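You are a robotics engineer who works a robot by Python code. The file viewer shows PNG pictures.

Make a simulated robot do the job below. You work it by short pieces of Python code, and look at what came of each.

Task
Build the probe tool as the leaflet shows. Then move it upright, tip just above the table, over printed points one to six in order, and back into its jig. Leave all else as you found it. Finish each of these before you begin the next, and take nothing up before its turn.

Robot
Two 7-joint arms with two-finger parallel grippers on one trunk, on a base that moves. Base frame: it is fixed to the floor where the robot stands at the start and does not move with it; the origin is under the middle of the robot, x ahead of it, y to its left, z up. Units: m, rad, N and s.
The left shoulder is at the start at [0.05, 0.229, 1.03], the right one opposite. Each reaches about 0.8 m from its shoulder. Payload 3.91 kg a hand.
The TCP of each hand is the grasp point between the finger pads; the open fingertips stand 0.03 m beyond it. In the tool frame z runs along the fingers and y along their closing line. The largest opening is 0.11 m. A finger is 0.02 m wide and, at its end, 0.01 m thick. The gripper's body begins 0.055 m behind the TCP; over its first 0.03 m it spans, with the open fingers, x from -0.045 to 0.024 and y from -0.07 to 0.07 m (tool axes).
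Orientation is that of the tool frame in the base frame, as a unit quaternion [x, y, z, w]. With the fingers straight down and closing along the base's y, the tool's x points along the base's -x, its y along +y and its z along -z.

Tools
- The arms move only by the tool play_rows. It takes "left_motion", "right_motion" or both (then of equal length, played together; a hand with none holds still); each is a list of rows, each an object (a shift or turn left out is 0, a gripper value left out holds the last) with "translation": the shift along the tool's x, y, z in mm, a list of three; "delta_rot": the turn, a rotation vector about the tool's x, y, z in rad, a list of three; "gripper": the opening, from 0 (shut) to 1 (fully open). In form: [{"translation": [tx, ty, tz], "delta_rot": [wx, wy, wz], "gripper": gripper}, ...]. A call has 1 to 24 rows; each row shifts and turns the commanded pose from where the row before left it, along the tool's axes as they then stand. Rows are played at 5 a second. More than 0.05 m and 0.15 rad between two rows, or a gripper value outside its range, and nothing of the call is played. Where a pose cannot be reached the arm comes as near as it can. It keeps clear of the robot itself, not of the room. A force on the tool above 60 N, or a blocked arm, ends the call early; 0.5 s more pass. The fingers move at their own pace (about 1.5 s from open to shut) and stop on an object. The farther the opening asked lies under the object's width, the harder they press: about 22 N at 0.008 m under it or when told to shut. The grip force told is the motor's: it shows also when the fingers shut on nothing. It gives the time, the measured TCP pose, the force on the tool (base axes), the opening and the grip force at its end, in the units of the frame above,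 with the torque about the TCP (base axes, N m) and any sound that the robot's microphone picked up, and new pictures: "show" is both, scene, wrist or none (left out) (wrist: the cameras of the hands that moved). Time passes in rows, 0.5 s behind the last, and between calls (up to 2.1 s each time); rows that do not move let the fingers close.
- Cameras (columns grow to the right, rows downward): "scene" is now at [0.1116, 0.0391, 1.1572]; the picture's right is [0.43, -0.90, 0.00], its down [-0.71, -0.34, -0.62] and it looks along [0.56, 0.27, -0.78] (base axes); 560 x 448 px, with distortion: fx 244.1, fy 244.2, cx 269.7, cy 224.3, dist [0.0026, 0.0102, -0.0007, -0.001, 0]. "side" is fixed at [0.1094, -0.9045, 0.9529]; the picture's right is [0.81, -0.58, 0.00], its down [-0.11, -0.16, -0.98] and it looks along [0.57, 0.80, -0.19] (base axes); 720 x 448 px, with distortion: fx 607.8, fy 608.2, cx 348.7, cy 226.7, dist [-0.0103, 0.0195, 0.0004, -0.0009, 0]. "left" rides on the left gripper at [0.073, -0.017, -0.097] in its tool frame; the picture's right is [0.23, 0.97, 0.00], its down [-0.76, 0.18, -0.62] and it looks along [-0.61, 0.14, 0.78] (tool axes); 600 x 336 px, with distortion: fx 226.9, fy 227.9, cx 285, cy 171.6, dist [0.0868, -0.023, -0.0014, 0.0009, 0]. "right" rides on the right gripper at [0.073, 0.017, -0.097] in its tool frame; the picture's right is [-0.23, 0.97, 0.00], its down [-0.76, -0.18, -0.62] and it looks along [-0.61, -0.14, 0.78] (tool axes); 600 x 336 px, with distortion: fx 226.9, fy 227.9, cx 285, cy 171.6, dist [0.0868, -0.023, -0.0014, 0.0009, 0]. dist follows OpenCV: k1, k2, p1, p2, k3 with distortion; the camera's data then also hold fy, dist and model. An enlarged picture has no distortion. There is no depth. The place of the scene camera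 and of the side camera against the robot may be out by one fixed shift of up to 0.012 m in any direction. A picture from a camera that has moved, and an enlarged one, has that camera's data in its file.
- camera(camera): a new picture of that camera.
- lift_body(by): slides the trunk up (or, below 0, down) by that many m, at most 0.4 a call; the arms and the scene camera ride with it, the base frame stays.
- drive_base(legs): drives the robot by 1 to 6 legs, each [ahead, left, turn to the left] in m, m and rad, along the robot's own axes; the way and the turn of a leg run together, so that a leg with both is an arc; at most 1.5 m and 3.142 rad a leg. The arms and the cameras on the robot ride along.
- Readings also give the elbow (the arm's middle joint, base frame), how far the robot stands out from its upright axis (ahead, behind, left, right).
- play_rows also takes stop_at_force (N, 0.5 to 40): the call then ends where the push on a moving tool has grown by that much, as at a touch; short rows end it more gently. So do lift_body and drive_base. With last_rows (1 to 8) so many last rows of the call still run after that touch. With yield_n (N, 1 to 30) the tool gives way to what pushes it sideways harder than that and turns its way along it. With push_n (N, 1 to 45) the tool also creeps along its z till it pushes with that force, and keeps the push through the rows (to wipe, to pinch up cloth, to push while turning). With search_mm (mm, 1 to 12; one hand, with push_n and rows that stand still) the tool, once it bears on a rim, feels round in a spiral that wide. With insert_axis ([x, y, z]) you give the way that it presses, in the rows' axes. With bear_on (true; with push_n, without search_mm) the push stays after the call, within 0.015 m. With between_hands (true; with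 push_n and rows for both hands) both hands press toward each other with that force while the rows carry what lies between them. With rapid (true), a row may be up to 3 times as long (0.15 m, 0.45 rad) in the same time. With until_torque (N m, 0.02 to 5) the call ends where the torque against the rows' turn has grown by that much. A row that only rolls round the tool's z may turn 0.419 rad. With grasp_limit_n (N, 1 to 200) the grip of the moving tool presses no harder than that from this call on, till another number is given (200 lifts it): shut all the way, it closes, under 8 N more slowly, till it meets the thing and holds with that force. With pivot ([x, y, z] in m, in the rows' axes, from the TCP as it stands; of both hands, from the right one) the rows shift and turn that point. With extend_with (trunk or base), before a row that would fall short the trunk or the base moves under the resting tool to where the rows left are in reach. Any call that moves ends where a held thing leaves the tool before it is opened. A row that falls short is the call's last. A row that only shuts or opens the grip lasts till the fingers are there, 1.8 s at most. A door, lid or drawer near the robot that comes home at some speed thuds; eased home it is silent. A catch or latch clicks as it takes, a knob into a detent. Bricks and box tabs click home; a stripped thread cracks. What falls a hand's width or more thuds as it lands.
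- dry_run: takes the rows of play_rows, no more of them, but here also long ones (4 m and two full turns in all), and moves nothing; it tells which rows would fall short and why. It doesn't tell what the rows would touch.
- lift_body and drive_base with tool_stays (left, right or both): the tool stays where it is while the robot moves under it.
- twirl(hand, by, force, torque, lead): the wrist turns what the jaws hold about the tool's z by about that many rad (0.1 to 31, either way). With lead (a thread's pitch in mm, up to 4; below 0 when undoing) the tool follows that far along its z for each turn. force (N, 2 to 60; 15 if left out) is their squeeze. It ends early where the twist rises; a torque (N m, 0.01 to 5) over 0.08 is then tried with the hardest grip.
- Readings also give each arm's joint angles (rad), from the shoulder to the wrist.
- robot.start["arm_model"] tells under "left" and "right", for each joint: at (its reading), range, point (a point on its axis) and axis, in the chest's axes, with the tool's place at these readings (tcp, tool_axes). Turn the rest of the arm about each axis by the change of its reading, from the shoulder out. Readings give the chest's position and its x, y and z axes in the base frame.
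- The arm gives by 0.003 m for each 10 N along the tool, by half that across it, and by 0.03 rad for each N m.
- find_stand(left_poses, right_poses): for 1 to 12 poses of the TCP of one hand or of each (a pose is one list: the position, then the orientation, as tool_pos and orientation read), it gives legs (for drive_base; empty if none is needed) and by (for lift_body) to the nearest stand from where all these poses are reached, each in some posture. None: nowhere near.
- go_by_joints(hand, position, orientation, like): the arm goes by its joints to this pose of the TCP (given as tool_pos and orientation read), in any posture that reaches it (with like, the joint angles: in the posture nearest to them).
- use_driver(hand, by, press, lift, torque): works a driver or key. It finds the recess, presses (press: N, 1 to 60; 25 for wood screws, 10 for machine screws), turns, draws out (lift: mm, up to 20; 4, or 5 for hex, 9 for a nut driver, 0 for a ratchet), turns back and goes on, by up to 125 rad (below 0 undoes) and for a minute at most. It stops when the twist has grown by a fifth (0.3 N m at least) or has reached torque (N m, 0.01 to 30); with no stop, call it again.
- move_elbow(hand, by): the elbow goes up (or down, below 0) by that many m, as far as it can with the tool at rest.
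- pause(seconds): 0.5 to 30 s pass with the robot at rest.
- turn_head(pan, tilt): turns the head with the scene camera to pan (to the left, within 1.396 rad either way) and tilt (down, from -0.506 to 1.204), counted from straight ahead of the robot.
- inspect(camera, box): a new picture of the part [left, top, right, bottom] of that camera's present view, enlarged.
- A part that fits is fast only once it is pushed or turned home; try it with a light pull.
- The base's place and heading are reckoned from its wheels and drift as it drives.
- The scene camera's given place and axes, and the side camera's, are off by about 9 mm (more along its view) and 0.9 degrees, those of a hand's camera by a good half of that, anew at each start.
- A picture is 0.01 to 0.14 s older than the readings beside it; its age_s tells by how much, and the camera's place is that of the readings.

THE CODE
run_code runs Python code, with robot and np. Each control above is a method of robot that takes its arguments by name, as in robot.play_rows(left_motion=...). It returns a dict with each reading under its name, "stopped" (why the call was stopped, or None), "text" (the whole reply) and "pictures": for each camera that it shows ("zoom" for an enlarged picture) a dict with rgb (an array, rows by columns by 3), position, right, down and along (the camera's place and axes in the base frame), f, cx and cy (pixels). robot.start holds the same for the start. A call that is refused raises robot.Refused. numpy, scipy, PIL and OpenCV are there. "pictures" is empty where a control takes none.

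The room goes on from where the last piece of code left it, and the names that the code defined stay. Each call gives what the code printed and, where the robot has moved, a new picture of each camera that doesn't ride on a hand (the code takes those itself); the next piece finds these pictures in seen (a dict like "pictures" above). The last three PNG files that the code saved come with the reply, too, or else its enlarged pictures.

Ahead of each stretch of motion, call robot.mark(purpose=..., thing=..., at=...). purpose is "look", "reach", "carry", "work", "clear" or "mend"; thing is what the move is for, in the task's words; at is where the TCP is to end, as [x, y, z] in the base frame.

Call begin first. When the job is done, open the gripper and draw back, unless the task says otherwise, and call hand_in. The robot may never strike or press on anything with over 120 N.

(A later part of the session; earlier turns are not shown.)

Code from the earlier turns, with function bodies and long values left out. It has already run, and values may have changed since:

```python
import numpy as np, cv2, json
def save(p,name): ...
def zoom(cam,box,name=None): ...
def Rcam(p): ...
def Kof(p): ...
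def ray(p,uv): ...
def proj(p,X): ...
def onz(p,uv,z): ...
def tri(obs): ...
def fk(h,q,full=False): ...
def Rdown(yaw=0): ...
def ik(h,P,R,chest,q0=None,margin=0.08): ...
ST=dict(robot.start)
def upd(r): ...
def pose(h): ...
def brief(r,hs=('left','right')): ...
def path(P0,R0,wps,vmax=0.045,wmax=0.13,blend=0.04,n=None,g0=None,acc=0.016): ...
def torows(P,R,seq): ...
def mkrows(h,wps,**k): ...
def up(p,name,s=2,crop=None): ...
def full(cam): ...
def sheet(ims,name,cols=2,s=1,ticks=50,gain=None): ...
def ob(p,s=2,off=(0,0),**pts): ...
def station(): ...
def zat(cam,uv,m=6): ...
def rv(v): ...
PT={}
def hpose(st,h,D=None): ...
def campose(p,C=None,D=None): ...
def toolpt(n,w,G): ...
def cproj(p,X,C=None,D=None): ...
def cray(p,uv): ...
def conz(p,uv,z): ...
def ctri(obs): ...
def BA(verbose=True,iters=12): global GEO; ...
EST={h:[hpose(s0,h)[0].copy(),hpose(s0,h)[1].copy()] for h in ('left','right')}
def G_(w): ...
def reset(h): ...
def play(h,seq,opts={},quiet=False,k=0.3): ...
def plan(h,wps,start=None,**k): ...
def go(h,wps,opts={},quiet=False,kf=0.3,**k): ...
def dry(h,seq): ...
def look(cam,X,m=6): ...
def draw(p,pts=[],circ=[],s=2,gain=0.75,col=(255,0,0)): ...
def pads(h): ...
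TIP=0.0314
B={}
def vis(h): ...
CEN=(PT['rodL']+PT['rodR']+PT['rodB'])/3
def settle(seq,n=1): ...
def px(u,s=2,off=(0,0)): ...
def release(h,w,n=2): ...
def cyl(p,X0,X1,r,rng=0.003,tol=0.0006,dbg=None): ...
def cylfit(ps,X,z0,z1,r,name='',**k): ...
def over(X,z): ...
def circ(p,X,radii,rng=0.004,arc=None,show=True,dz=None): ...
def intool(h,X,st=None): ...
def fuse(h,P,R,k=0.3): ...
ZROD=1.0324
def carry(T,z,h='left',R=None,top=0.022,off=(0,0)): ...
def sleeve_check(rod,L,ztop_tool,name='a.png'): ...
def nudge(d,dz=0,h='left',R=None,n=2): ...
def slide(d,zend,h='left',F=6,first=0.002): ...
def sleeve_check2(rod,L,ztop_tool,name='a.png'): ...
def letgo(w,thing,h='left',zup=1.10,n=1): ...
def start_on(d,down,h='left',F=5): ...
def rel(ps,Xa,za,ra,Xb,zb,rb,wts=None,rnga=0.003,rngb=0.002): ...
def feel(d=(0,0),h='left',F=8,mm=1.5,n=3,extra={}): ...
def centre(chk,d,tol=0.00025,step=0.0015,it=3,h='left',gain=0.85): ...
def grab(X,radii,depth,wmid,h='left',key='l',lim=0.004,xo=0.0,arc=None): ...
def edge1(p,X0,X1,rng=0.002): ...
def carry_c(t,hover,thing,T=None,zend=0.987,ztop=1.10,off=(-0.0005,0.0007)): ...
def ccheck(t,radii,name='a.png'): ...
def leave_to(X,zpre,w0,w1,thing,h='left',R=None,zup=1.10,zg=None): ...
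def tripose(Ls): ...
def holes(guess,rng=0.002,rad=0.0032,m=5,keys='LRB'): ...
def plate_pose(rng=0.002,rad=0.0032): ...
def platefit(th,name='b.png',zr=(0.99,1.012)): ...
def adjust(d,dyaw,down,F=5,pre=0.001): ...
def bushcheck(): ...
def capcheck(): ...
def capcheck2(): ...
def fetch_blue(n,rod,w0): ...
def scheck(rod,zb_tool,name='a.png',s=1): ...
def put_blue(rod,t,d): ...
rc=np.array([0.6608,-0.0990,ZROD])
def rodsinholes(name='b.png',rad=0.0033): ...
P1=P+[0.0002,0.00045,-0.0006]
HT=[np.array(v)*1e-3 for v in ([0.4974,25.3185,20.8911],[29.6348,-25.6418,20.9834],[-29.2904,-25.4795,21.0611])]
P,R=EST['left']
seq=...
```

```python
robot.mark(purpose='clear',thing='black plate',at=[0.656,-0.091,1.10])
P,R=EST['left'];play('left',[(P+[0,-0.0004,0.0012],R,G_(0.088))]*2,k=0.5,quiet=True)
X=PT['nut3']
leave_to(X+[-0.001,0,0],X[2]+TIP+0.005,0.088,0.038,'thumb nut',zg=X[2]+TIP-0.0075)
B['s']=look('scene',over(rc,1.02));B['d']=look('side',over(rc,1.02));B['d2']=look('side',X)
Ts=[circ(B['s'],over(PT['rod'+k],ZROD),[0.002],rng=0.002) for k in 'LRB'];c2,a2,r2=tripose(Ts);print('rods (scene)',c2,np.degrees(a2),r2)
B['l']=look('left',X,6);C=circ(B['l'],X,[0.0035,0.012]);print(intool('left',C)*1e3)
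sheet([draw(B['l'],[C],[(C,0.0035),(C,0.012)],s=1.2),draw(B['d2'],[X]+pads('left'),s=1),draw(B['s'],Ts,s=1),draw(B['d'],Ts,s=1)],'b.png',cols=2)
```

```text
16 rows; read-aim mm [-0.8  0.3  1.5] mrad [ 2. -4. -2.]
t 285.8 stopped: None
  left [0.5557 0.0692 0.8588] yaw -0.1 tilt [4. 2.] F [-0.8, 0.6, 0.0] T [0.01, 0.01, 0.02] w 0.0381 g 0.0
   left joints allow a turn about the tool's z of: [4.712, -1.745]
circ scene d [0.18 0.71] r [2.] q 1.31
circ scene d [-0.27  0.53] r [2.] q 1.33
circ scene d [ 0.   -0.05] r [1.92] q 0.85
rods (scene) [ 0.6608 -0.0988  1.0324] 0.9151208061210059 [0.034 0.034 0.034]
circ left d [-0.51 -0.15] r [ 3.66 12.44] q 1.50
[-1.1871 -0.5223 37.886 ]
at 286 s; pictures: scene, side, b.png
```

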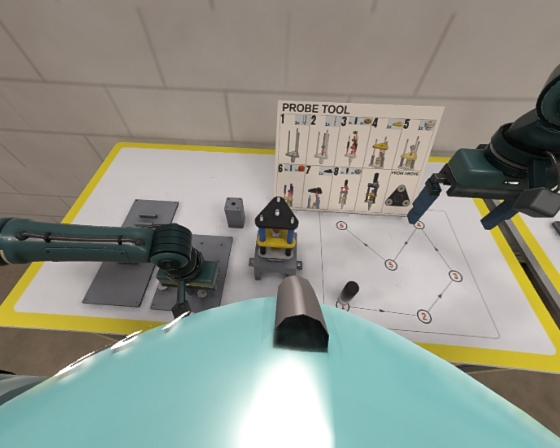

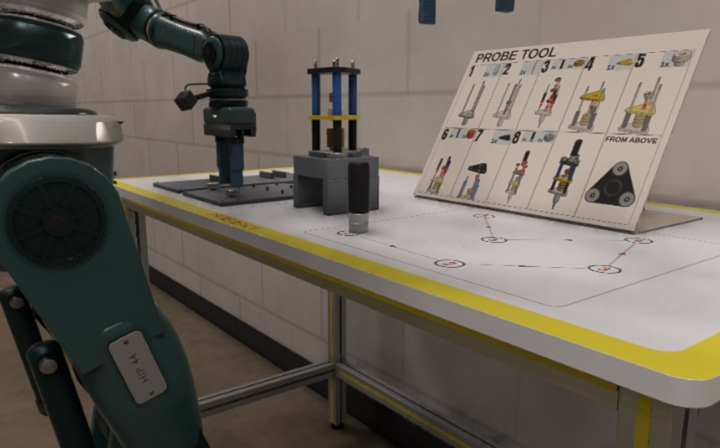

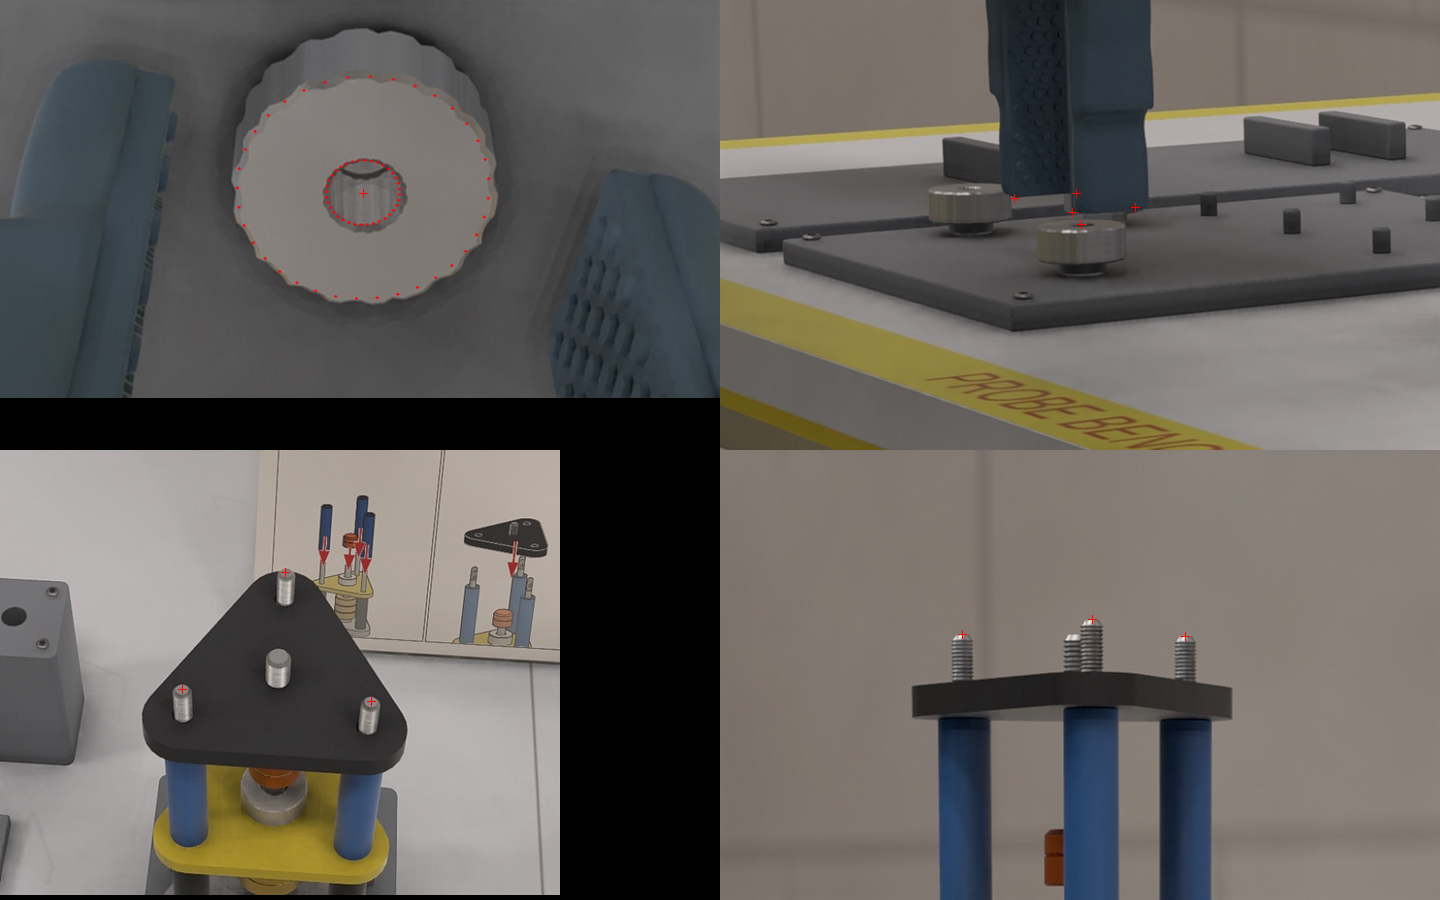

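```python
RODS={k:T for k,T in zip('LRB',Ts)}
NR=[0.0038,0.0125]
def nutgrab(X):
    B['l']=look('left',X,5);C=circ(B['l'],X,NR);P,R,_=hpose(station(),'left');d=C-(P+R@[0,0,P[2]-C[2]]);print('part - hand mm',(d*1e3).round(2))
    assert np.abs(d).max()<0.004
    dz=(X[2]+TIP-0.0082)-(P[2]+EST['left'][0][2])/2;E=EST['left'][0]+[d[0]*0.9,d[1]*0.9,dz]
    seq=plan('left',[(E,None,G_(0.034))],vmax=0.012,acc=0.005)
    play('left',seq+[(seq[-1][0],seq[-1][1],0.0)],k=0.5)
    B['l']=look('left',X,5);C=circ(B['l'],X,NR,rng=0.003);t=intool('left',C);print('in tool',(t*1e3).round(2));assert 0.0235<ST['left_grip_width']<0.027
    return t
def nutcarry(t,k,R=None):
    R=Rdown() if R is None else R
    P=EST['left'][0].copy();E=over(RODS[k],ZROD+t[2]+0.014+0.028)-R@[t[0],t[1]*0.5,0]+[-0.0005,0.0003,0];d=E-P;d[2]=0;d/=np.linalg.norm(d);zt=E[2]+0.012
    robot.mark(purpose='carry',thing='thumb nut',at=[float(v) for v in over(E,ZROD+t[2]+0.012)])
    seq=plan('left',[(P+[0,0,0.04],),(over(P+0.012*d,zt),),(over(E,zt),R),(E,)],blend=[0.02,0.07,0.012],vmax=0.04,acc=0.009)
    play('left',settle(seq),k=0.5)
def nutcheck(t,k,name='a.png'):
    P,R,_=hpose(station(),'left');B['l']=look('left',P+R@[0,0,0.045],4.5);B['d']=look('side',over(RODS[k],1.05))
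    zb=P[2]-t[2]-0.014
    C=circ(B['l'],P+R@t,NR,rng=0.0015);S=circ(B['l'],RODS[k],[0.002],rng=0.003)
    dh=cyl(B['d'],over(RODS[k],zb+0.0008),over(RODS[k],zb+0.003),0.007,rng=0.003);dr=cyl(B['d'],over(RODS[k],1.023),over(RODS[k],1.029),0.003,rng=0.0015)
    d=(S-C)[:2];print('rod - nut mm',(d*1e3).round(2),'side: %.2f (hand cam says %.2f) r %.2f %.2f'%((dr[1]-dh[1])*1e3,d@dh[0][:2]*1e3,dh[2]*1e3,dr[2]*1e3))
    sheet([draw(B['l'],[C,S],[(C,NR[0]),(S,0.002)],s=1.3),draw(B['d'],[over(C,zb)],s=1)],name,cols=2);return d
t=nutgrab(X)
nutcarry(t,'B')
d=nutcheck(t,'B')
```

```text
circ left d [-0.65 -0.03] r [ 3.68 12.5 ] q 1.71
part - hand mm [ 1.05 -0.4  -0.  ]
5 rows; read-aim mm [-1.  -1.3 -1.2] mrad [ 1. -0. -1.]
t 287.4 stopped: None
  left [0.5561 0.0674 0.8425] yaw -0.1 tilt [2. 2.] F [-0.9, 0.8, 0.2] T [-0.01, -0.01, -0.01] w 0.0241 g 21.5
   left joints allow a turn about the tool's z of: [4.712, -1.745]
circ left d [-1.83 -1.8 ] r [ 3.96 12.02] q 1.72
in tool [ 0.42 -0.34 21.58]
17 rows; read-aim mm [ 0.6  0.3 -0.1] mrad [-2.  6.  0.]
t 290.9 stopped: None
  left [ 0.6953 -0.0974  1.0959] yaw 0.0 tilt [-6. -2.] F [-0.6, -0.4, 0.0] T [0.01, -0.02, 0.01] w 0.024 g 22.2
   left joints allow a turn about the tool's z of: [4.363, -1.571]
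circ left d [-0.13  0.02] r [ 3.88 12.42] q 1.58
circ left d [-2.08 -0.48] r [2.24] q 1.03
rod - nut mm [-1.9  -0.91] side: 1.75 (hand cam says 1.01) r 6.82 2.62
at 291 s; pictures: scene, side, a.png
```

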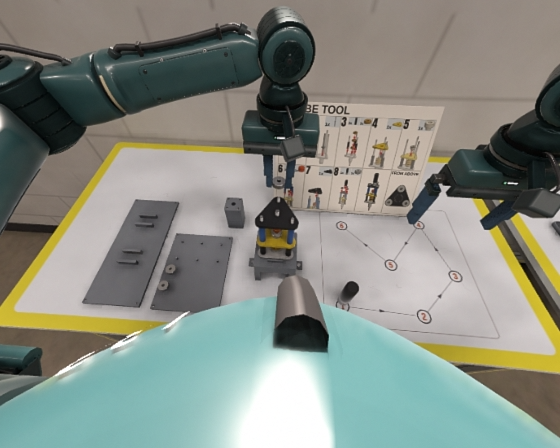

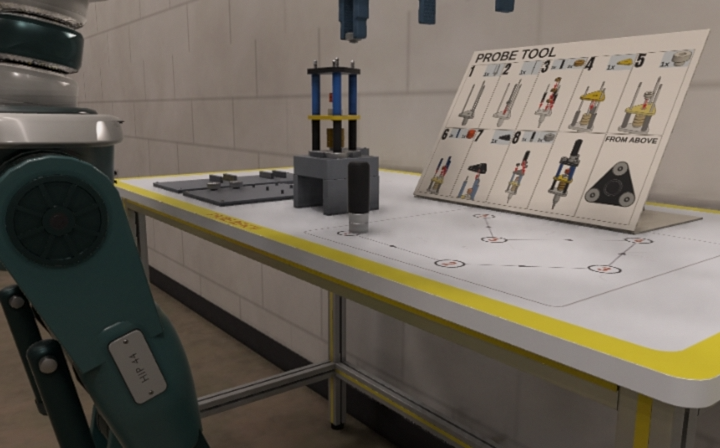

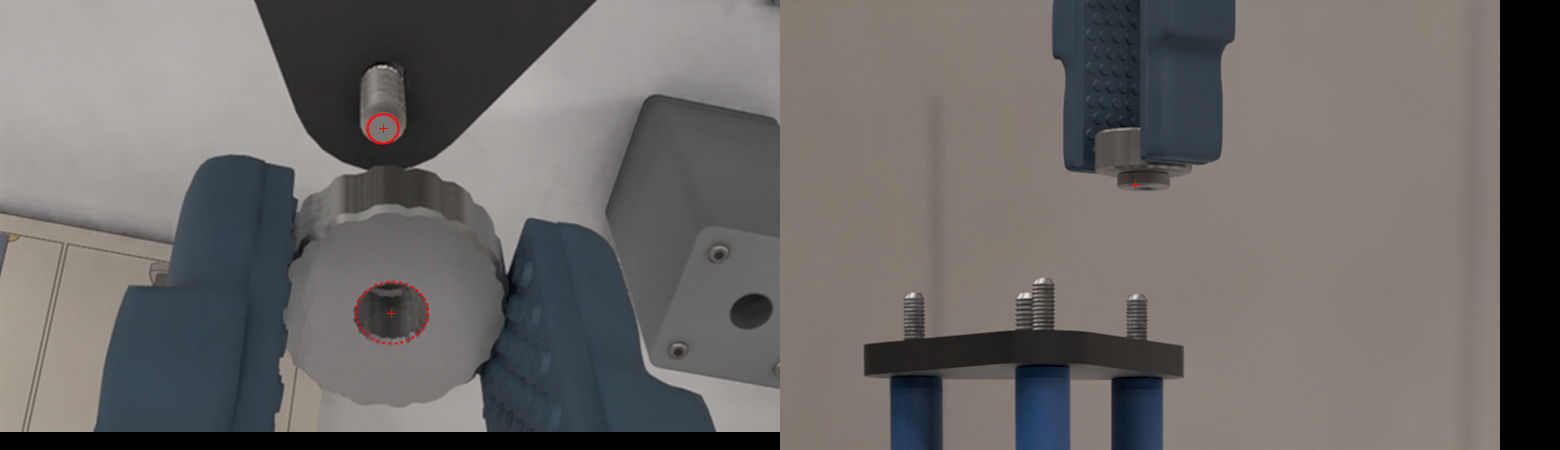

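```python
def nutnear(t,k,name='a.png'):
    P,R,_=hpose(station(),'left');T=RODS[k];B['d']=look('side',over(T,1.035));B['l']=look('left',P+R@[0,0,0.04],3)
    zb=P[2]-t[2]-0.014;o,_=campose(B['d']);v=T-o;v[2]=0;v/=np.linalg.norm(v);n_=np.array([-v[1],v[0],0])
    dh=cyl(B['d'],over(T,zb+0.0008),over(T,zb+0.003),0.007,rng=0.003);dr=cyl(B['d'],over(T,1.021),over(T,min(1.029,zb-0.002)),0.0028,rng=0.0015)
    e=edge1(B['d'],over(T,zb)+(dh[1]+0.004)*n_+0.004*v,over(T,zb)+(dh[1]+0.0055)*n_+0.004*v,0.002);zb2=zb+e[1]*e[0][2]
    print('side rod - hub %.2f r %.2f %.2f hub bottom %.4f (expected %.4f)'%((dr[1]-dh[1])*1e3,dh[2]*1e3,dr[2]*1e3,zb2,zb))
    sheet([draw(B['l'],s=1.3,gain=0.6),draw(B['d'],s=2)[200:640,420:1020]],name,cols=2);return dr[1]-dh[1],n_[:2]
P,R=EST['left'];play('left',plan('left',[(P+[-0.0026,-0.0010,-0.012],),(P+[-0.0026,-0.0010,-0.0255],)],vmax=0.009,acc=0.004),k=0)
e,n_=nutnear(t,'B')
B['s']=look('scene',over(RODS['B'],1.035));P,R,_=hpose(station(),'left')
Cn=circ(B['s'],P+R@t,NR,rng=0.003);Tq=[circ(B['s'],RODS[k],[0.002],rng=0.002) for k in 'LR'];sh=np.mean([Tq[0]-RODS['L'],Tq[1]-RODS['R']],0);print('scene rod - nut',((RODS['B']+sh-Cn)*1e3).round(2))
sheet([draw(B['s'],[Cn]+Tq,s=1.3)],'b.png',cols=1)
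```

```text
5 rows; read-aim mm [ 0.7  1.8 -0.6] mrad [-1.  3. -0.]
t 292.2 stopped: None
  left [ 0.6931 -0.0968  1.0698] yaw 0.0 tilt [-6. -2.] F [-0.2, 0.9, -0.4] T [0.02, -0.01, -0.02] w 0.024 g 21.8
   left joints allow a turn about the tool's z of: [4.363, -1.571]
side rod - hub -1.00 r 6.90 2.60 hub bottom 1.0354 (expected 1.0342)
circ scene d [1.15 0.02] r [ 3.44 12.22] q 2.54
circ scene d [-0.5   0.36] r [2.48] q 0.99
circ scene d [-0.09 -0.44] r [2.24] q 0.91
scene rod - nut [  0.81  -1.07 -15.82]
at 292 s; pictures: scene, side, a.png, b.png
```

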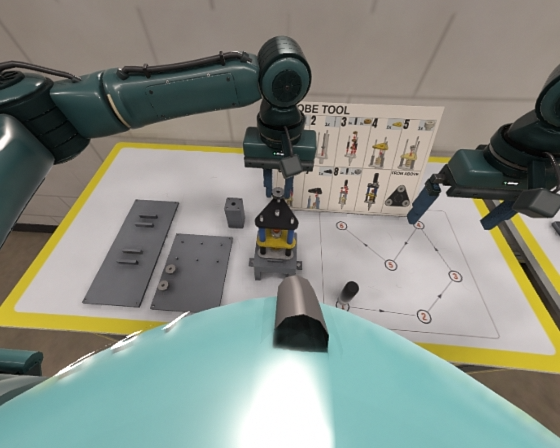

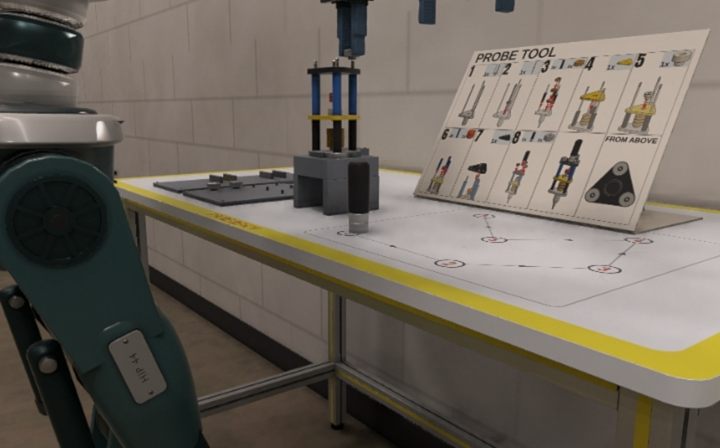

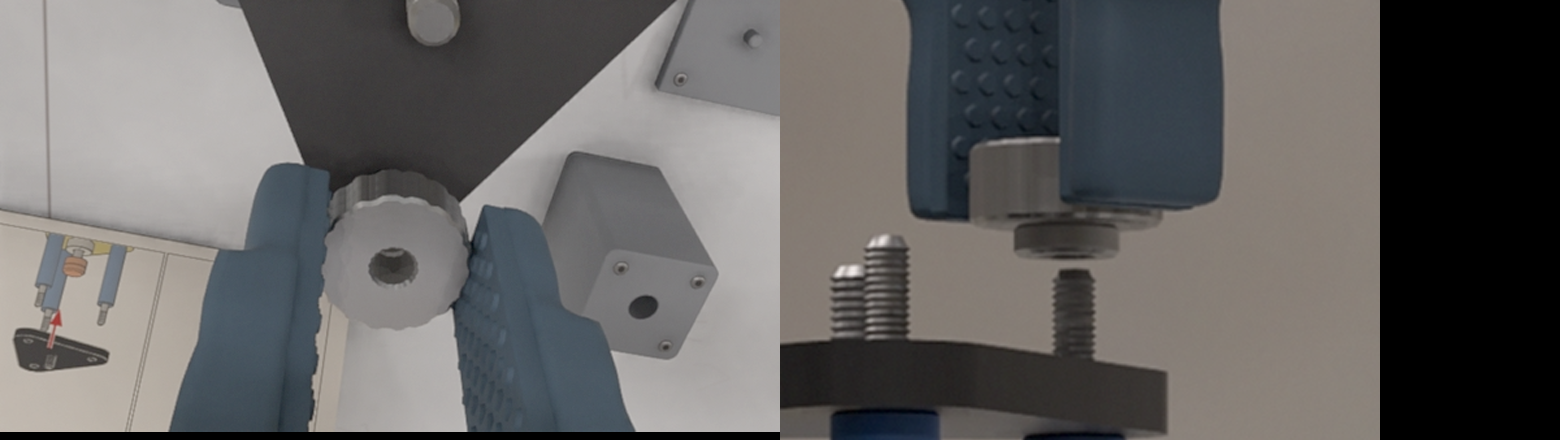

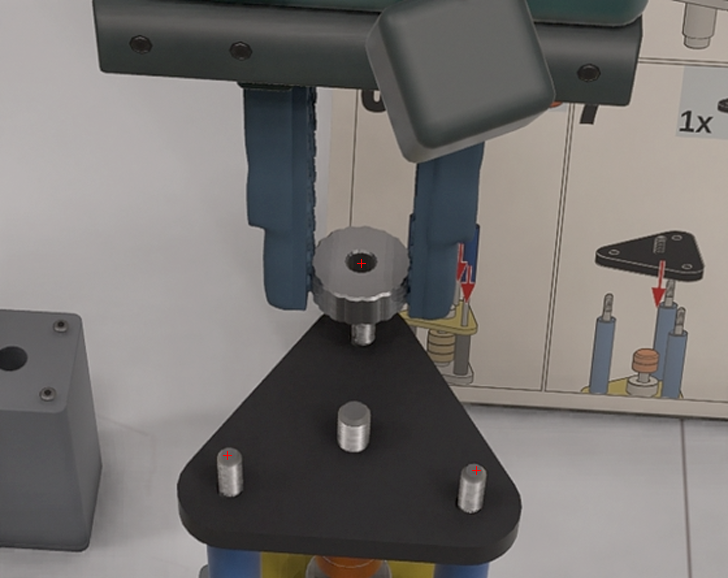

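```python
P,R=EST['left'];P1=P+[0.0005,-0.0008,-0.0005]
r=play('left',[(P1-[0,0,z*1e-3],R,None) for z in (0,0.8,2,3.5,5,6.5,8,9.5)],dict(stop_at_force=4),k=0)
e,n_=nutnear(t,'B')
```

```text
8 rows; read-aim mm [1.2 0.5 0.3] mrad [ 1.  3. -0.]
t 294.2 stopped: None
  left [ 0.6941 -0.0989  1.0607] yaw -0.0 tilt [-6.  0.] F [0.5, -0.4, -0.7] T [0.03, -0.04, -0.02] w 0.024 g 21.6
   left joints allow a turn about the tool's z of: [4.363, -1.745]
side rod - hub -0.30 r 6.50 2.55 hub bottom 1.0235 (expected 1.0251)
at 294 s; pictures: scene, side, a.png
```

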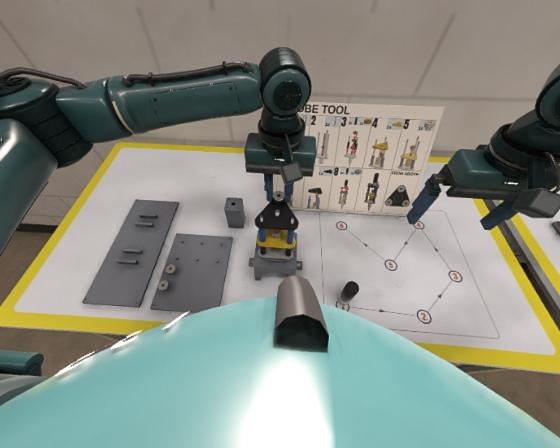

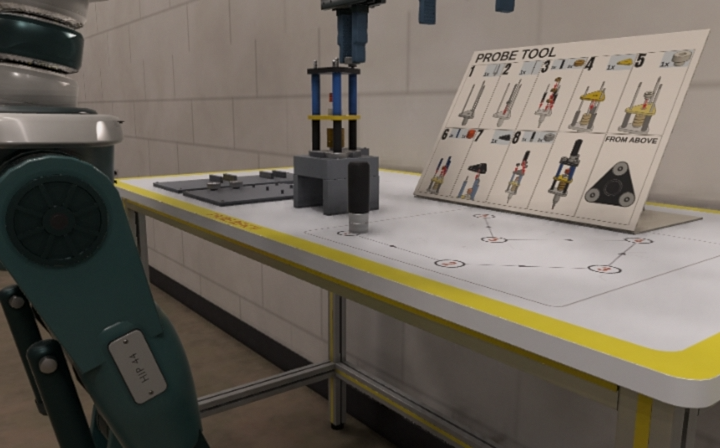

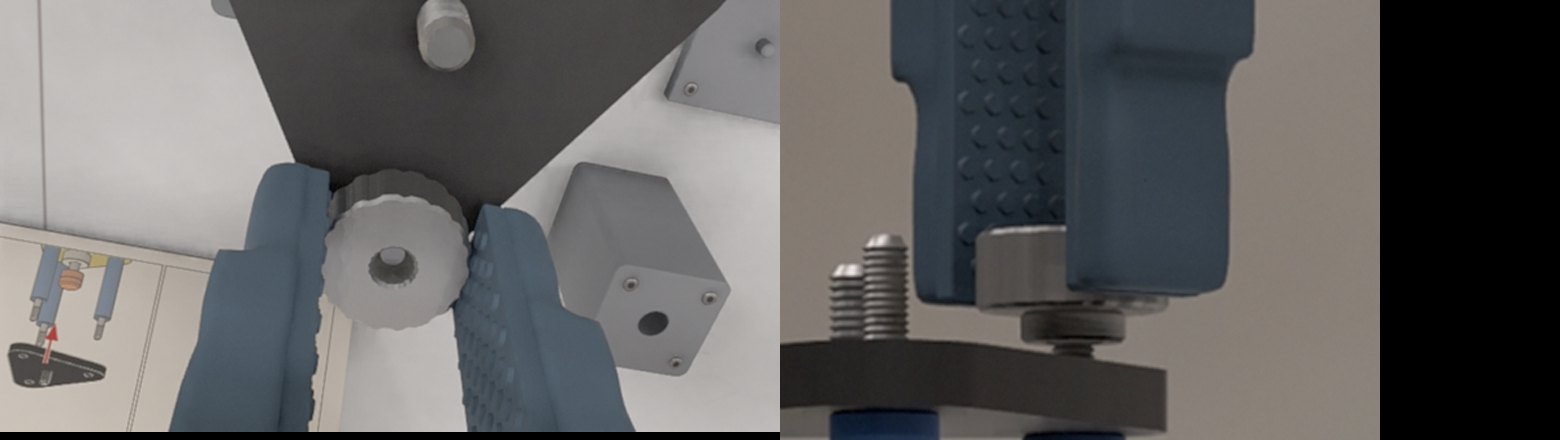

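```python
P,R=EST['left']
r=play('left',[(P-[0,0,z*1e-3],R,None) for z in (0.8,2,3.2,4.4,5.6,6.8)],dict(stop_at_force=4),k=0)
def nutview(k,name='a.png'):
    B['d']=look('side',over(rc,1.025));B['l']=look('left',over(RODS[k],1.03),4)
    sheet([draw(B['l'],s=1.3,gain=0.6),draw(B['d'],s=2)[200:640,300:1140]],name,cols=2)
nutview('B')
```

```text
6 rows; read-aim mm [1.7 0.5 6.9] mrad [ 1.  3. -0.]
t 295.5 stopped: stopped in row 4 (left hand): the force on the tool changed by as much as was asked; the commanded pose now lies on the row's line, as far along as the tool got
  left [ 0.6946 -0.0989  1.0605] yaw -0.0 tilt [-6.  0.] F [0.7, 0.4, 0.9] T [0.05, 0.0, -0.02] w 0.024 g 21.5
   left joints allow a turn about the tool's z of: [4.363, -1.745] | stopped in row 4 (left hand): the force on the tool changed by as much as was asked; the commanded pose now lies on the row's line, as far along as the tool got
at 295 s; pictures: scene, side, a.png
```

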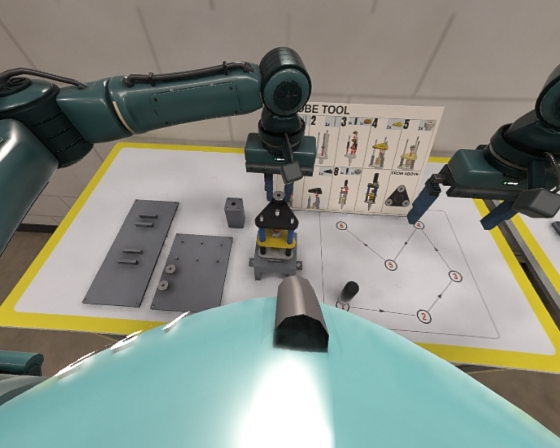

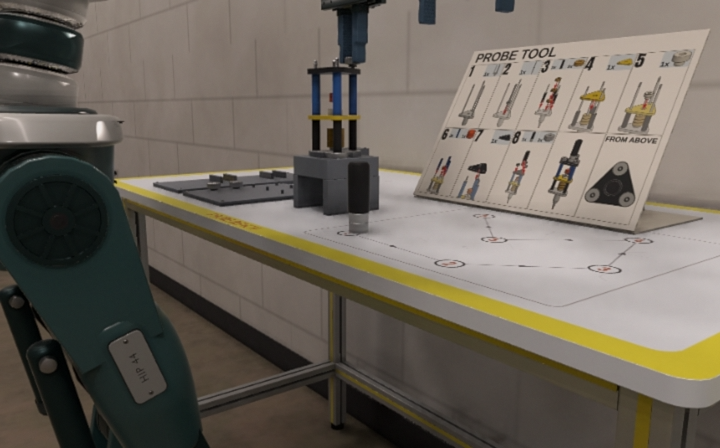

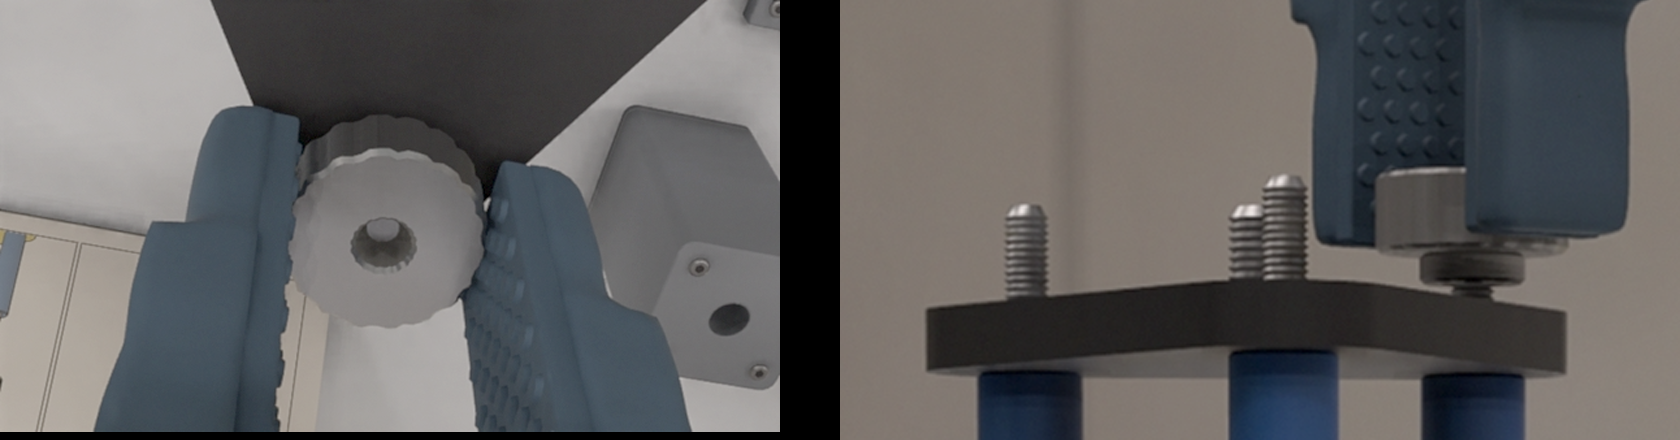

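```python
def hubgap(k):
    B['d']=look('side',over(rc,1.025));T=RODS[k];o,_=campose(B['d']);v=T-o;v[2]=0;v/=np.linalg.norm(v);n_=np.array([-v[1],v[0],0]);return B['d']
robot.mark(purpose='work',thing='thumb nut',at=[0.6946,-0.0989,1.0565])
r=upd(robot.twirl(hand='left',by=9.4,force=15,torque=0.25,lead=1.0));reset('left');brief(r,('left',));print(r['left_joint angles'])
nutview('B')
```

```text
t 322.8 stopped: None
  left [ 0.6941 -0.0991  1.0585] yaw -178.5 tilt [-0.1  8. ] F [-0.5, -0.2, -0.7] T [-0.01, 0.02, 0.0] w 0.0383 g 0.1
   fingers rolled: 9.407 | strokes: 4
[1.342, 0.288, -1.292, 1.674, 1.368, -1.808, -1.784]
at 323 s; pictures: scene, side, a.png
```

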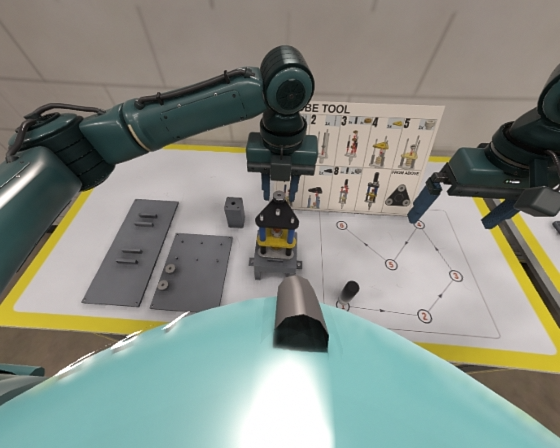

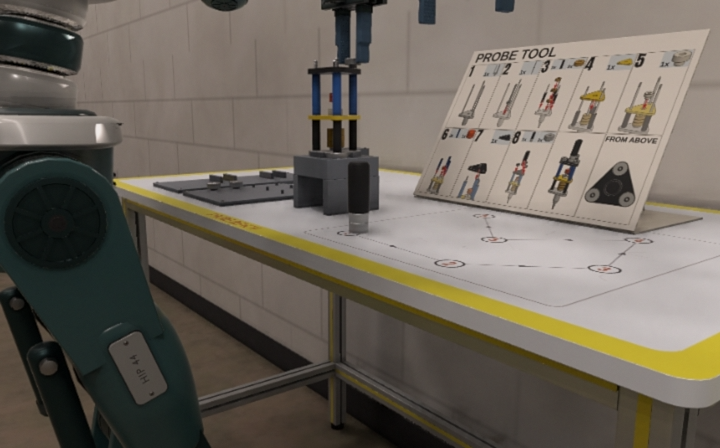

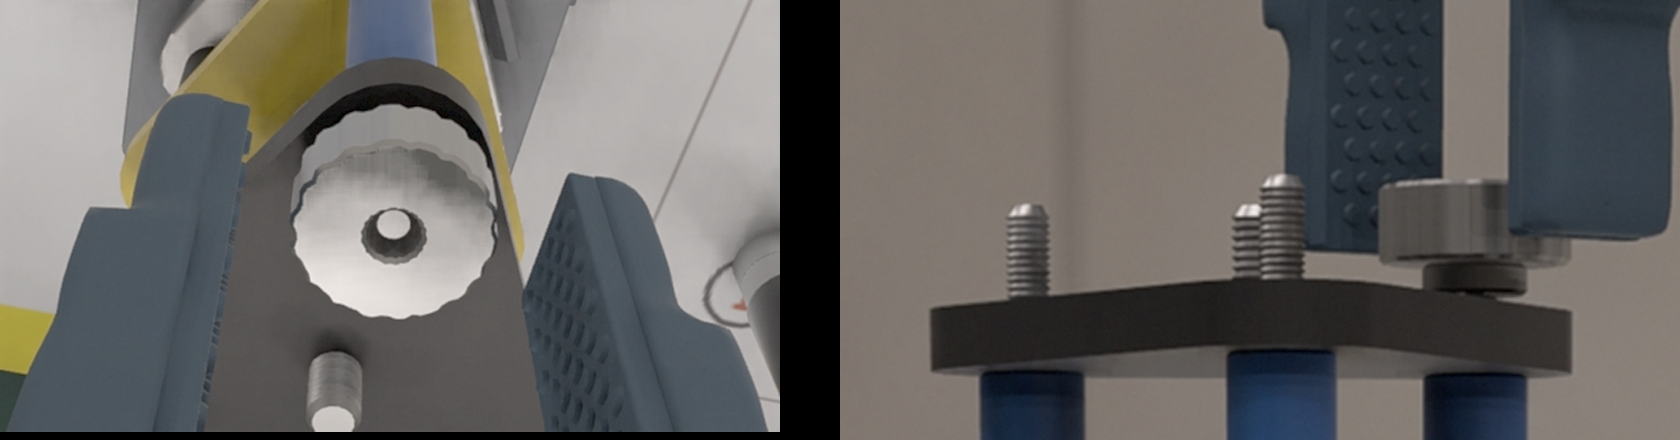

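```python
r=upd(robot.twirl(hand='left',by=25,force=15,torque=0.25,lead=1.0));reset('left');brief(r,('left',));print(r['left_joint angles'])
nutview('B')
```

```text
t 386.2 stopped: it turns too hard, or the strokes slip, at about 0.20 N m
  left [ 0.695  -0.0992  1.0568] yaw 153.5 tilt [ 8.6 10.3] F [-0.1, -0.4, -0.2] T [-0.01, 0.02, -0.02] w 0.0381 g 0.0
   fingers rolled: 15.882 | strokes: 7 | stopped: it turns too hard, or the strokes slip, at about 0.20 N m
[1.312, 0.281, -1.264, 1.677, 1.33, -1.831, -2.278]
at 386 s; pictures: scene, side, a.png
```

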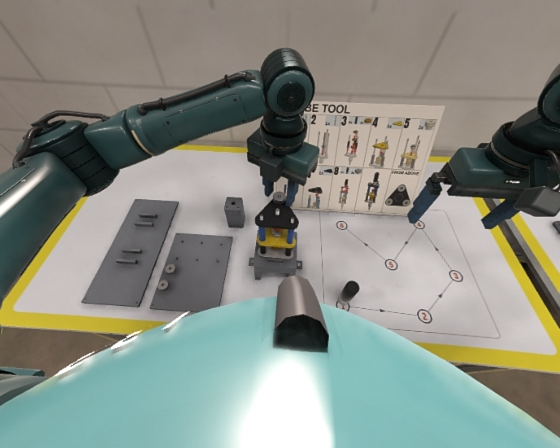

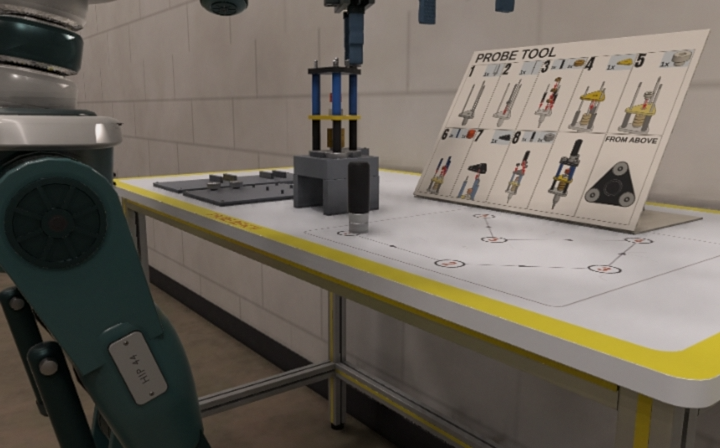

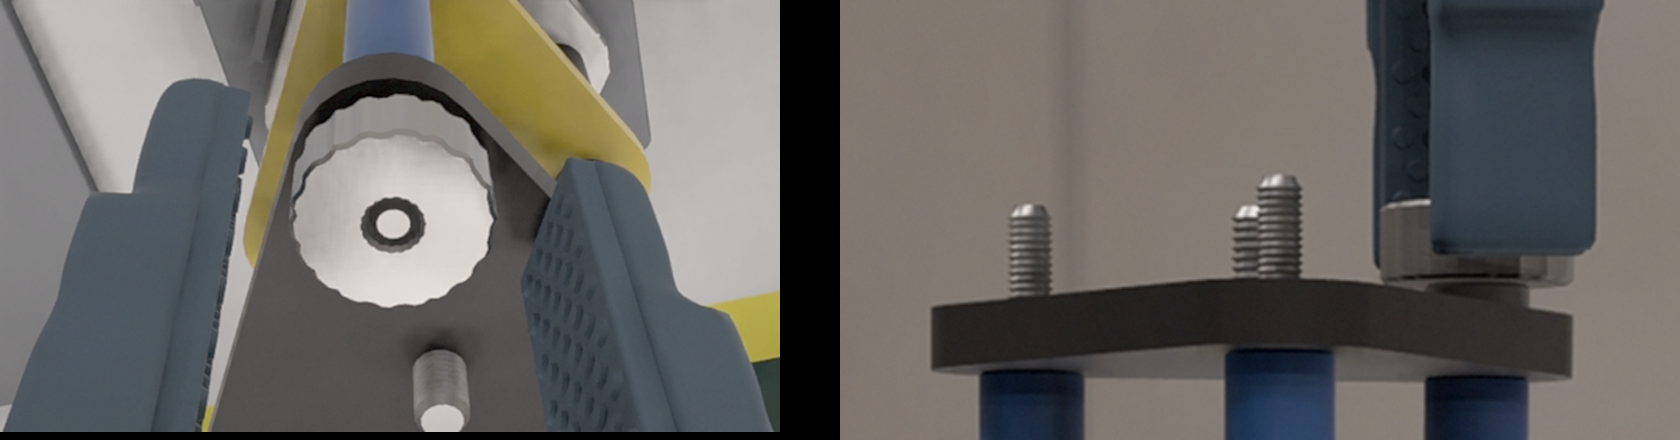

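```python
def D(a): return Rdown(np.radians(a))
def yawof(h,ref):
    R=EST[h][1];a=np.degrees(np.arctan2(-R[0,1],R[1,1]));return a+360*np.round((ref-a)/360)
def nutfetch(X,y0,y1):
    P=EST['left'][0].copy();d=X-P;d[2]=0;d/=np.linalg.norm(d);zp=X[2]+TIP+0.005
    robot.mark(purpose='reach',thing='thumb nut',at=[float(v) for v in over(X,X[2]+TIP-0.008)])
    seq=plan('left',[(over(P,1.105),D(y0),G_(0.038)),(over(X-0.012*d,1.09),D(y0+0.6*(y1-y0))),(over(X,zp+0.04),D(y1)),(over(X,zp),)],blend=[0.02,0.08,0.02],vmax=0.04,acc=0.011)
    play('left',settle(seq),k=0.5)
def nutcarry2(t,k,y0,y1,gap=0.004):
    P=EST['left'][0].copy();E=over(RODS[k],ZROD+t[2]+0.014+gap)-D(y1)@[t[0],t[1]*0.5,0];d=E-P;d[2]=0;d/=np.linalg.norm(d);zt=E[2]+0.025
    robot.mark(purpose='carry',thing='thumb nut',at=[float(v) for v in over(E,ZROD+t[2]+0.004)])
    seq=plan('left',[(P+[0,0,0.035],),(over(P+0.012*d,zt),D(y0+0.45*(y1-y0))),(over(E,zt),D(y1)),(E,)],blend=[0.015,0.07,0.02],vmax=0.043,wmax=0.145,acc=0.013)
    return play('left',settle(seq) if len(seq)<24 else seq,k=0.5)
def nutnear2(t,k,name='a.png'):
    P,R,_=hpose(station(),'left');T=RODS[k];B['d']=look('side',over(T,1.035));B['s']=look('scene',over(T,1.035))
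    zb=P[2]-t[2]-0.014;o,_=campose(B['d']);v=T-o;v[2]=0;v/=np.linalg.norm(v);n_=np.array([-v[1],v[0],0])
    Pn=P+R@t;dh0=cyl(B['d'],over(Pn,zb+0.001),over(Pn,zb+0.003),0.007,rng=0.003)[1]
    e=edge1(B['d'],over(Pn,zb)+(dh0+0.004)*n_+0.004*v,over(Pn,zb)+(dh0+0.0055)*n_+0.004*v,0.002);zb=zb+e[1]*e[0][2]
    dh=cyl(B['d'],over(T,zb+0.001),over(T,zb+0.003),0.007,rng=0.004);dr=cyl(B['d'],over(T,1.022),over(T,1.028),0.0028,rng=0.001,tol=0.0003)
    Cn=circ(B['s'],over(Pn,zb+0.014),NR,rng=0.003);ds=cyl(B['s'],over(T,1.0195),over(T,1.023),0.003,rng=0.002,tol=0.0003);ns=ds[0][:2]
    lat=ds[1]+(T-Cn)[:2]@ns;d=np.linalg.solve([n_[:2],ns],[dr[1]-dh[1],lat])
    print('side %.2f (r %.2f %.2f) scene %.2f (r %.2f) gap %.1f => rod - nut'%((dr[1]-dh[1])*1e3,dh[2]*1e3,dr[2]*1e3,lat*1e3,ds[2]*1e3,(zb-ZROD)*1e3),(d*1e3).round(2),'scene circle only',((T-Cn)[:2]*1e3).round(2))
    sheet([draw(B['s'],[Cn,over(T,1.0195)+ds[1]*ds[0]],s=2)[225:665,300:820],draw(B['d'],s=2)[200:640,420:1020]],name,cols=2);return d,zb-ZROD
robot.mark(purpose='clear',thing='thumb nut',at=[0.695,-0.099,1.105])
X=PT['nut2'];y0=yawof('left',-200);print(y0)
nutfetch(X,y0,-150)
t=nutgrab(X)
nutcarry2(t,'L',-150,0)
d,gap=nutnear2(t,'L')
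```

```text
-206.48644687022178
18 rows; read-aim mm [-2.2 -1.8 -0.3] mrad [-1.9 -0.5  4.7]
t 390.0 stopped: None
  left [0.5645 0.1695 0.857 ] yaw -149.7 tilt [ 0.5 -1.9] F [0.6, -0.2, 0.2] T [0.03, 0.0, 0.0] w 0.0375 g 0.0
   left joints allow a turn about the tool's z of: [1.396, -4.712]
circ left d [-0.81  0.62] r [ 3.96 12.1 ] q 1.79
part - hand mm [ 1.41  2.48 -0.  ]
4 rows; read-aim mm [ 0.8 -0.1 -0.2] mrad [-1.5  1.7  2.3]
t 391.4 stopped: None
  left [0.5677 0.1725 0.844 ] yaw -149.7 tilt [-1.4 -2.5] F [-0.1, 0.7, -0.4] T [-0.02, -0.04, 0.0] w 0.0242 g 21.7
   left joints allow a turn about the tool's z of: [1.396, -4.712]
circ left d [-0.2   0.78] r [ 4.   12.06] q 1.85
in tool [-1.17 -0.25 23.07]
24 rows; read-aim mm [-2.4  0.2  1.7] mrad [ 4.  0. -2.]
t 396.4 stopped: None
  left [ 0.6398 -0.0693  1.0752] yaw -0.1 tilt [0. 4.] F [0.3, -0.5, -0.3] T [0.02, 0.01, 0.03] w 0.0241 g 21.6
   left joints allow a turn about the tool's z of: [4.363, -1.571]
circ scene d [ 0.87 -0.79] r [ 3.6  12.18] q 2.40
side -0.92 (r 6.77 2.60) scene 0.15 (r 2.95) gap 6.2 => rod - nut [1.33 0.36] scene circle only [1.56 0.66]
at 396 s; pictures: scene, side, a.png
```

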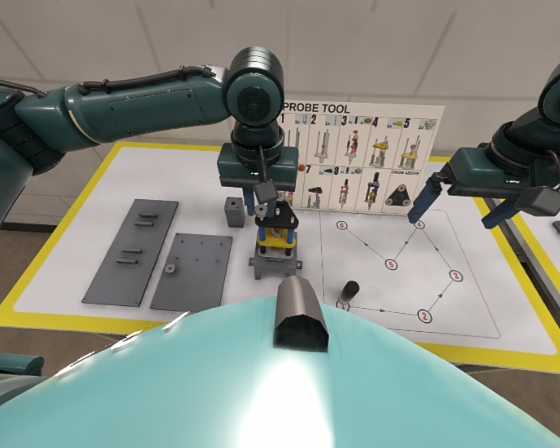

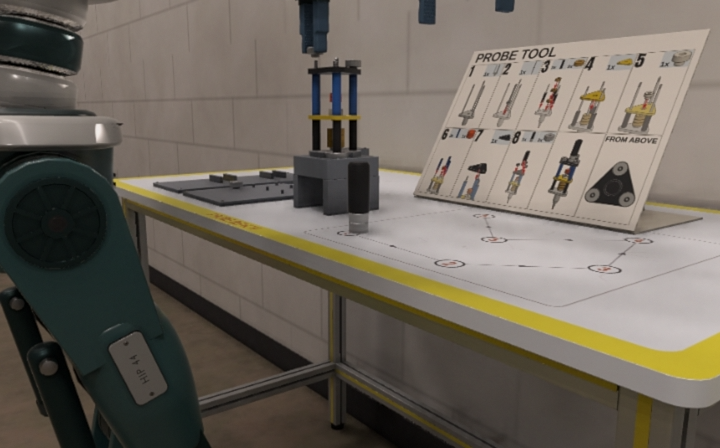

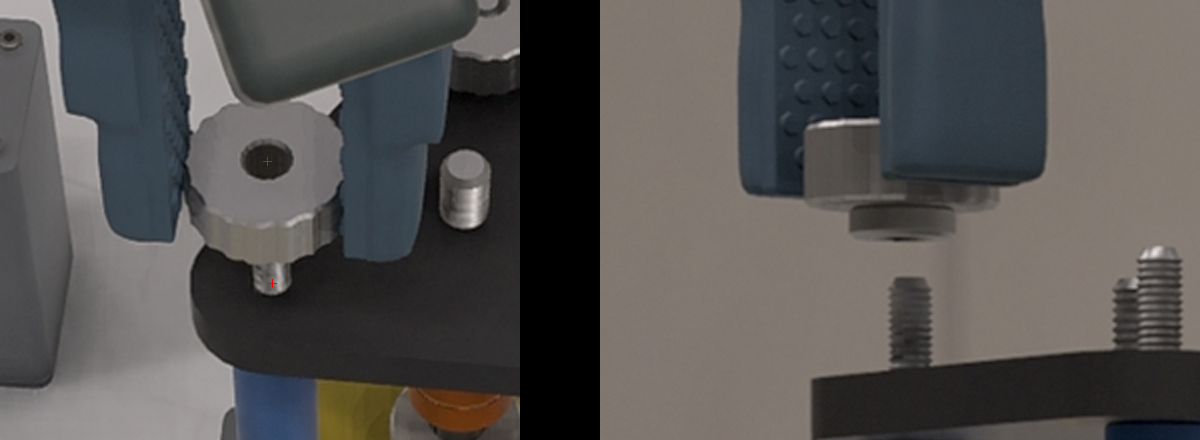

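```python
def nutdown(d,gap):
    P,R=EST['left'];P1=P+[0.9*d[0],0.9*d[1],-0.001];zs=[0.0]+list(np.arange(0.0015,gap+0.0125,0.0022))
    r=play('left',[(P1-[0,0,z],R,None) for z in zs],dict(stop_at_force=4),k=0);print('went down',P[2]-EST['left'][0][2],'expected',gap+0.0097);return r
r=nutdown(d,gap)
nutview('L')
P,R,_=hpose(station(),'left');C=circ(B['l'],P+R@t,NR,rng=0.0015);print(intool('left',C)*1e3)
```

```text
9 rows; read-aim mm [-0.1 -1.5  2.8] mrad [ 0.  2. -3.]
t 398.7 stopped: stopped in row 9 (left hand): the force on the tool changed by as much as was asked; the commanded pose now lies on the row's line, as far along as the tool got
  left [ 0.6421 -0.0706  1.0592] yaw -0.2 tilt [-2.  2.] F [-1.8, 0.1, -1.0] T [-0.05, 0.0, 0.0] w 0.0241 g 22.0
   left joints allow a turn about the tool's z of: [4.363, -1.571] | stopped in row 9 (left hand): the force on the tool changed by as much as was asked; the commanded pose now lies on the row's line, as far along as the tool got
went down 0.015133675154158865 expected 0.01588118407635082
circ left d [-0.17 -0.03] r [ 3.96 12.26] q 1.84
[-0.9991 -0.2759 23.0676]
at 399 s; pictures: scene, side, a.png
```

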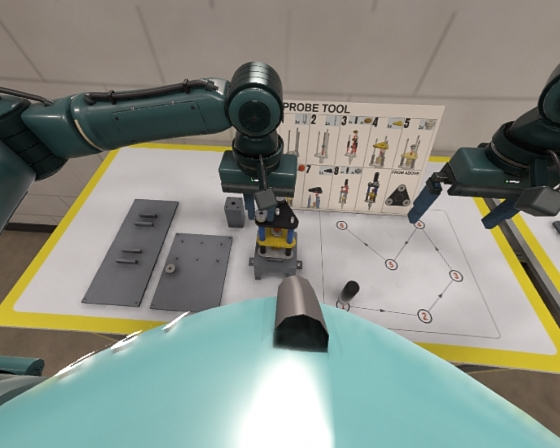

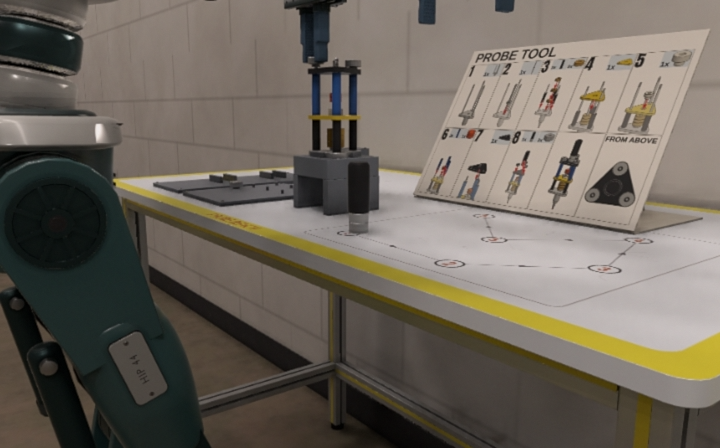

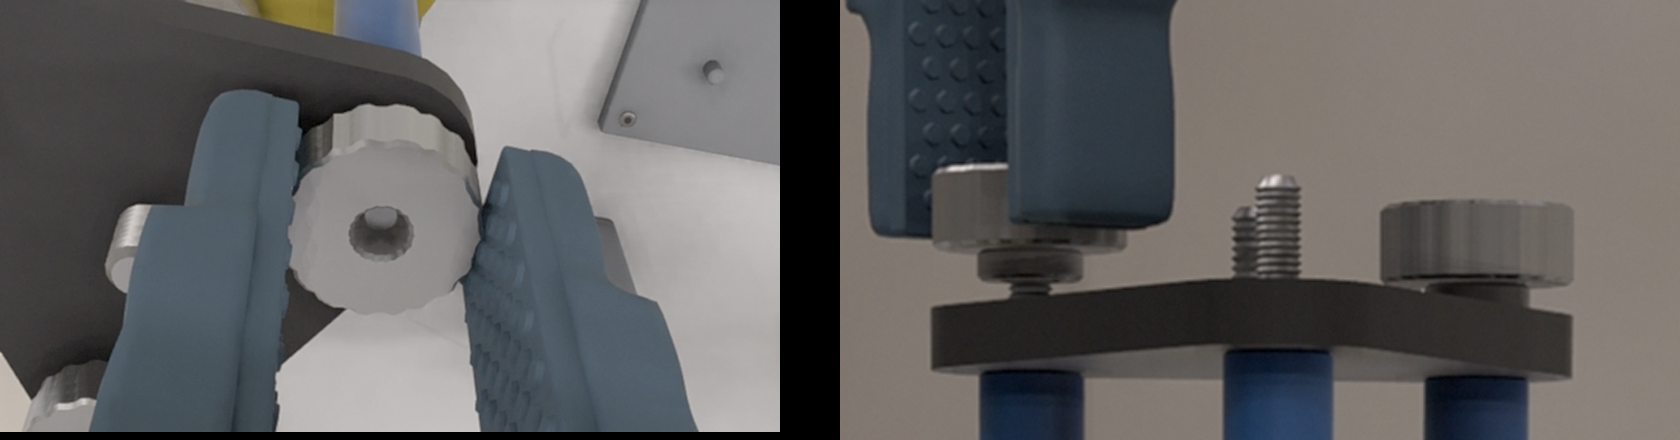

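```python
robot.mark(purpose='work',thing='thumb nut',at=[0.643,-0.0703,1.055])
nudge([0.0005,0.0],0.0,n=1)
r=upd(robot.twirl(hand='left',by=31,force=15,torque=0.25,lead=1.0));reset('left');brief(r,('left',));print(r['left_joint angles'])
nutview('L')
```

```text
1 rows; read-aim mm [-0.5  0.   0. ] mrad [ 0. -0. -0.]
t 399.0 stopped: None
  left [ 0.6421 -0.0706  1.0592] yaw -0.2 tilt [-2.  2.] F [-0.2, 0.8, -0.7] T [-0.04, 0.01, -0.03] w 0.0241 g 22.2
   left joints allow a turn about the tool's z of: [4.363, -1.571]
t 458.0 stopped: None
  left [ 0.6431 -0.0691  1.0611] yaw 130.6 tilt [-15.4   4.9] F [0.3, 0.4, 1.3] T [-0.01, -0.02, 0.02] w 0.0583 g 0.2
   fingers rolled: 8.744 | strokes: 8
[1.36, 0.426, -1.328, 1.923, 1.457, -1.787, -2.539]
at 458 s; pictures: scene, side, a.png
```

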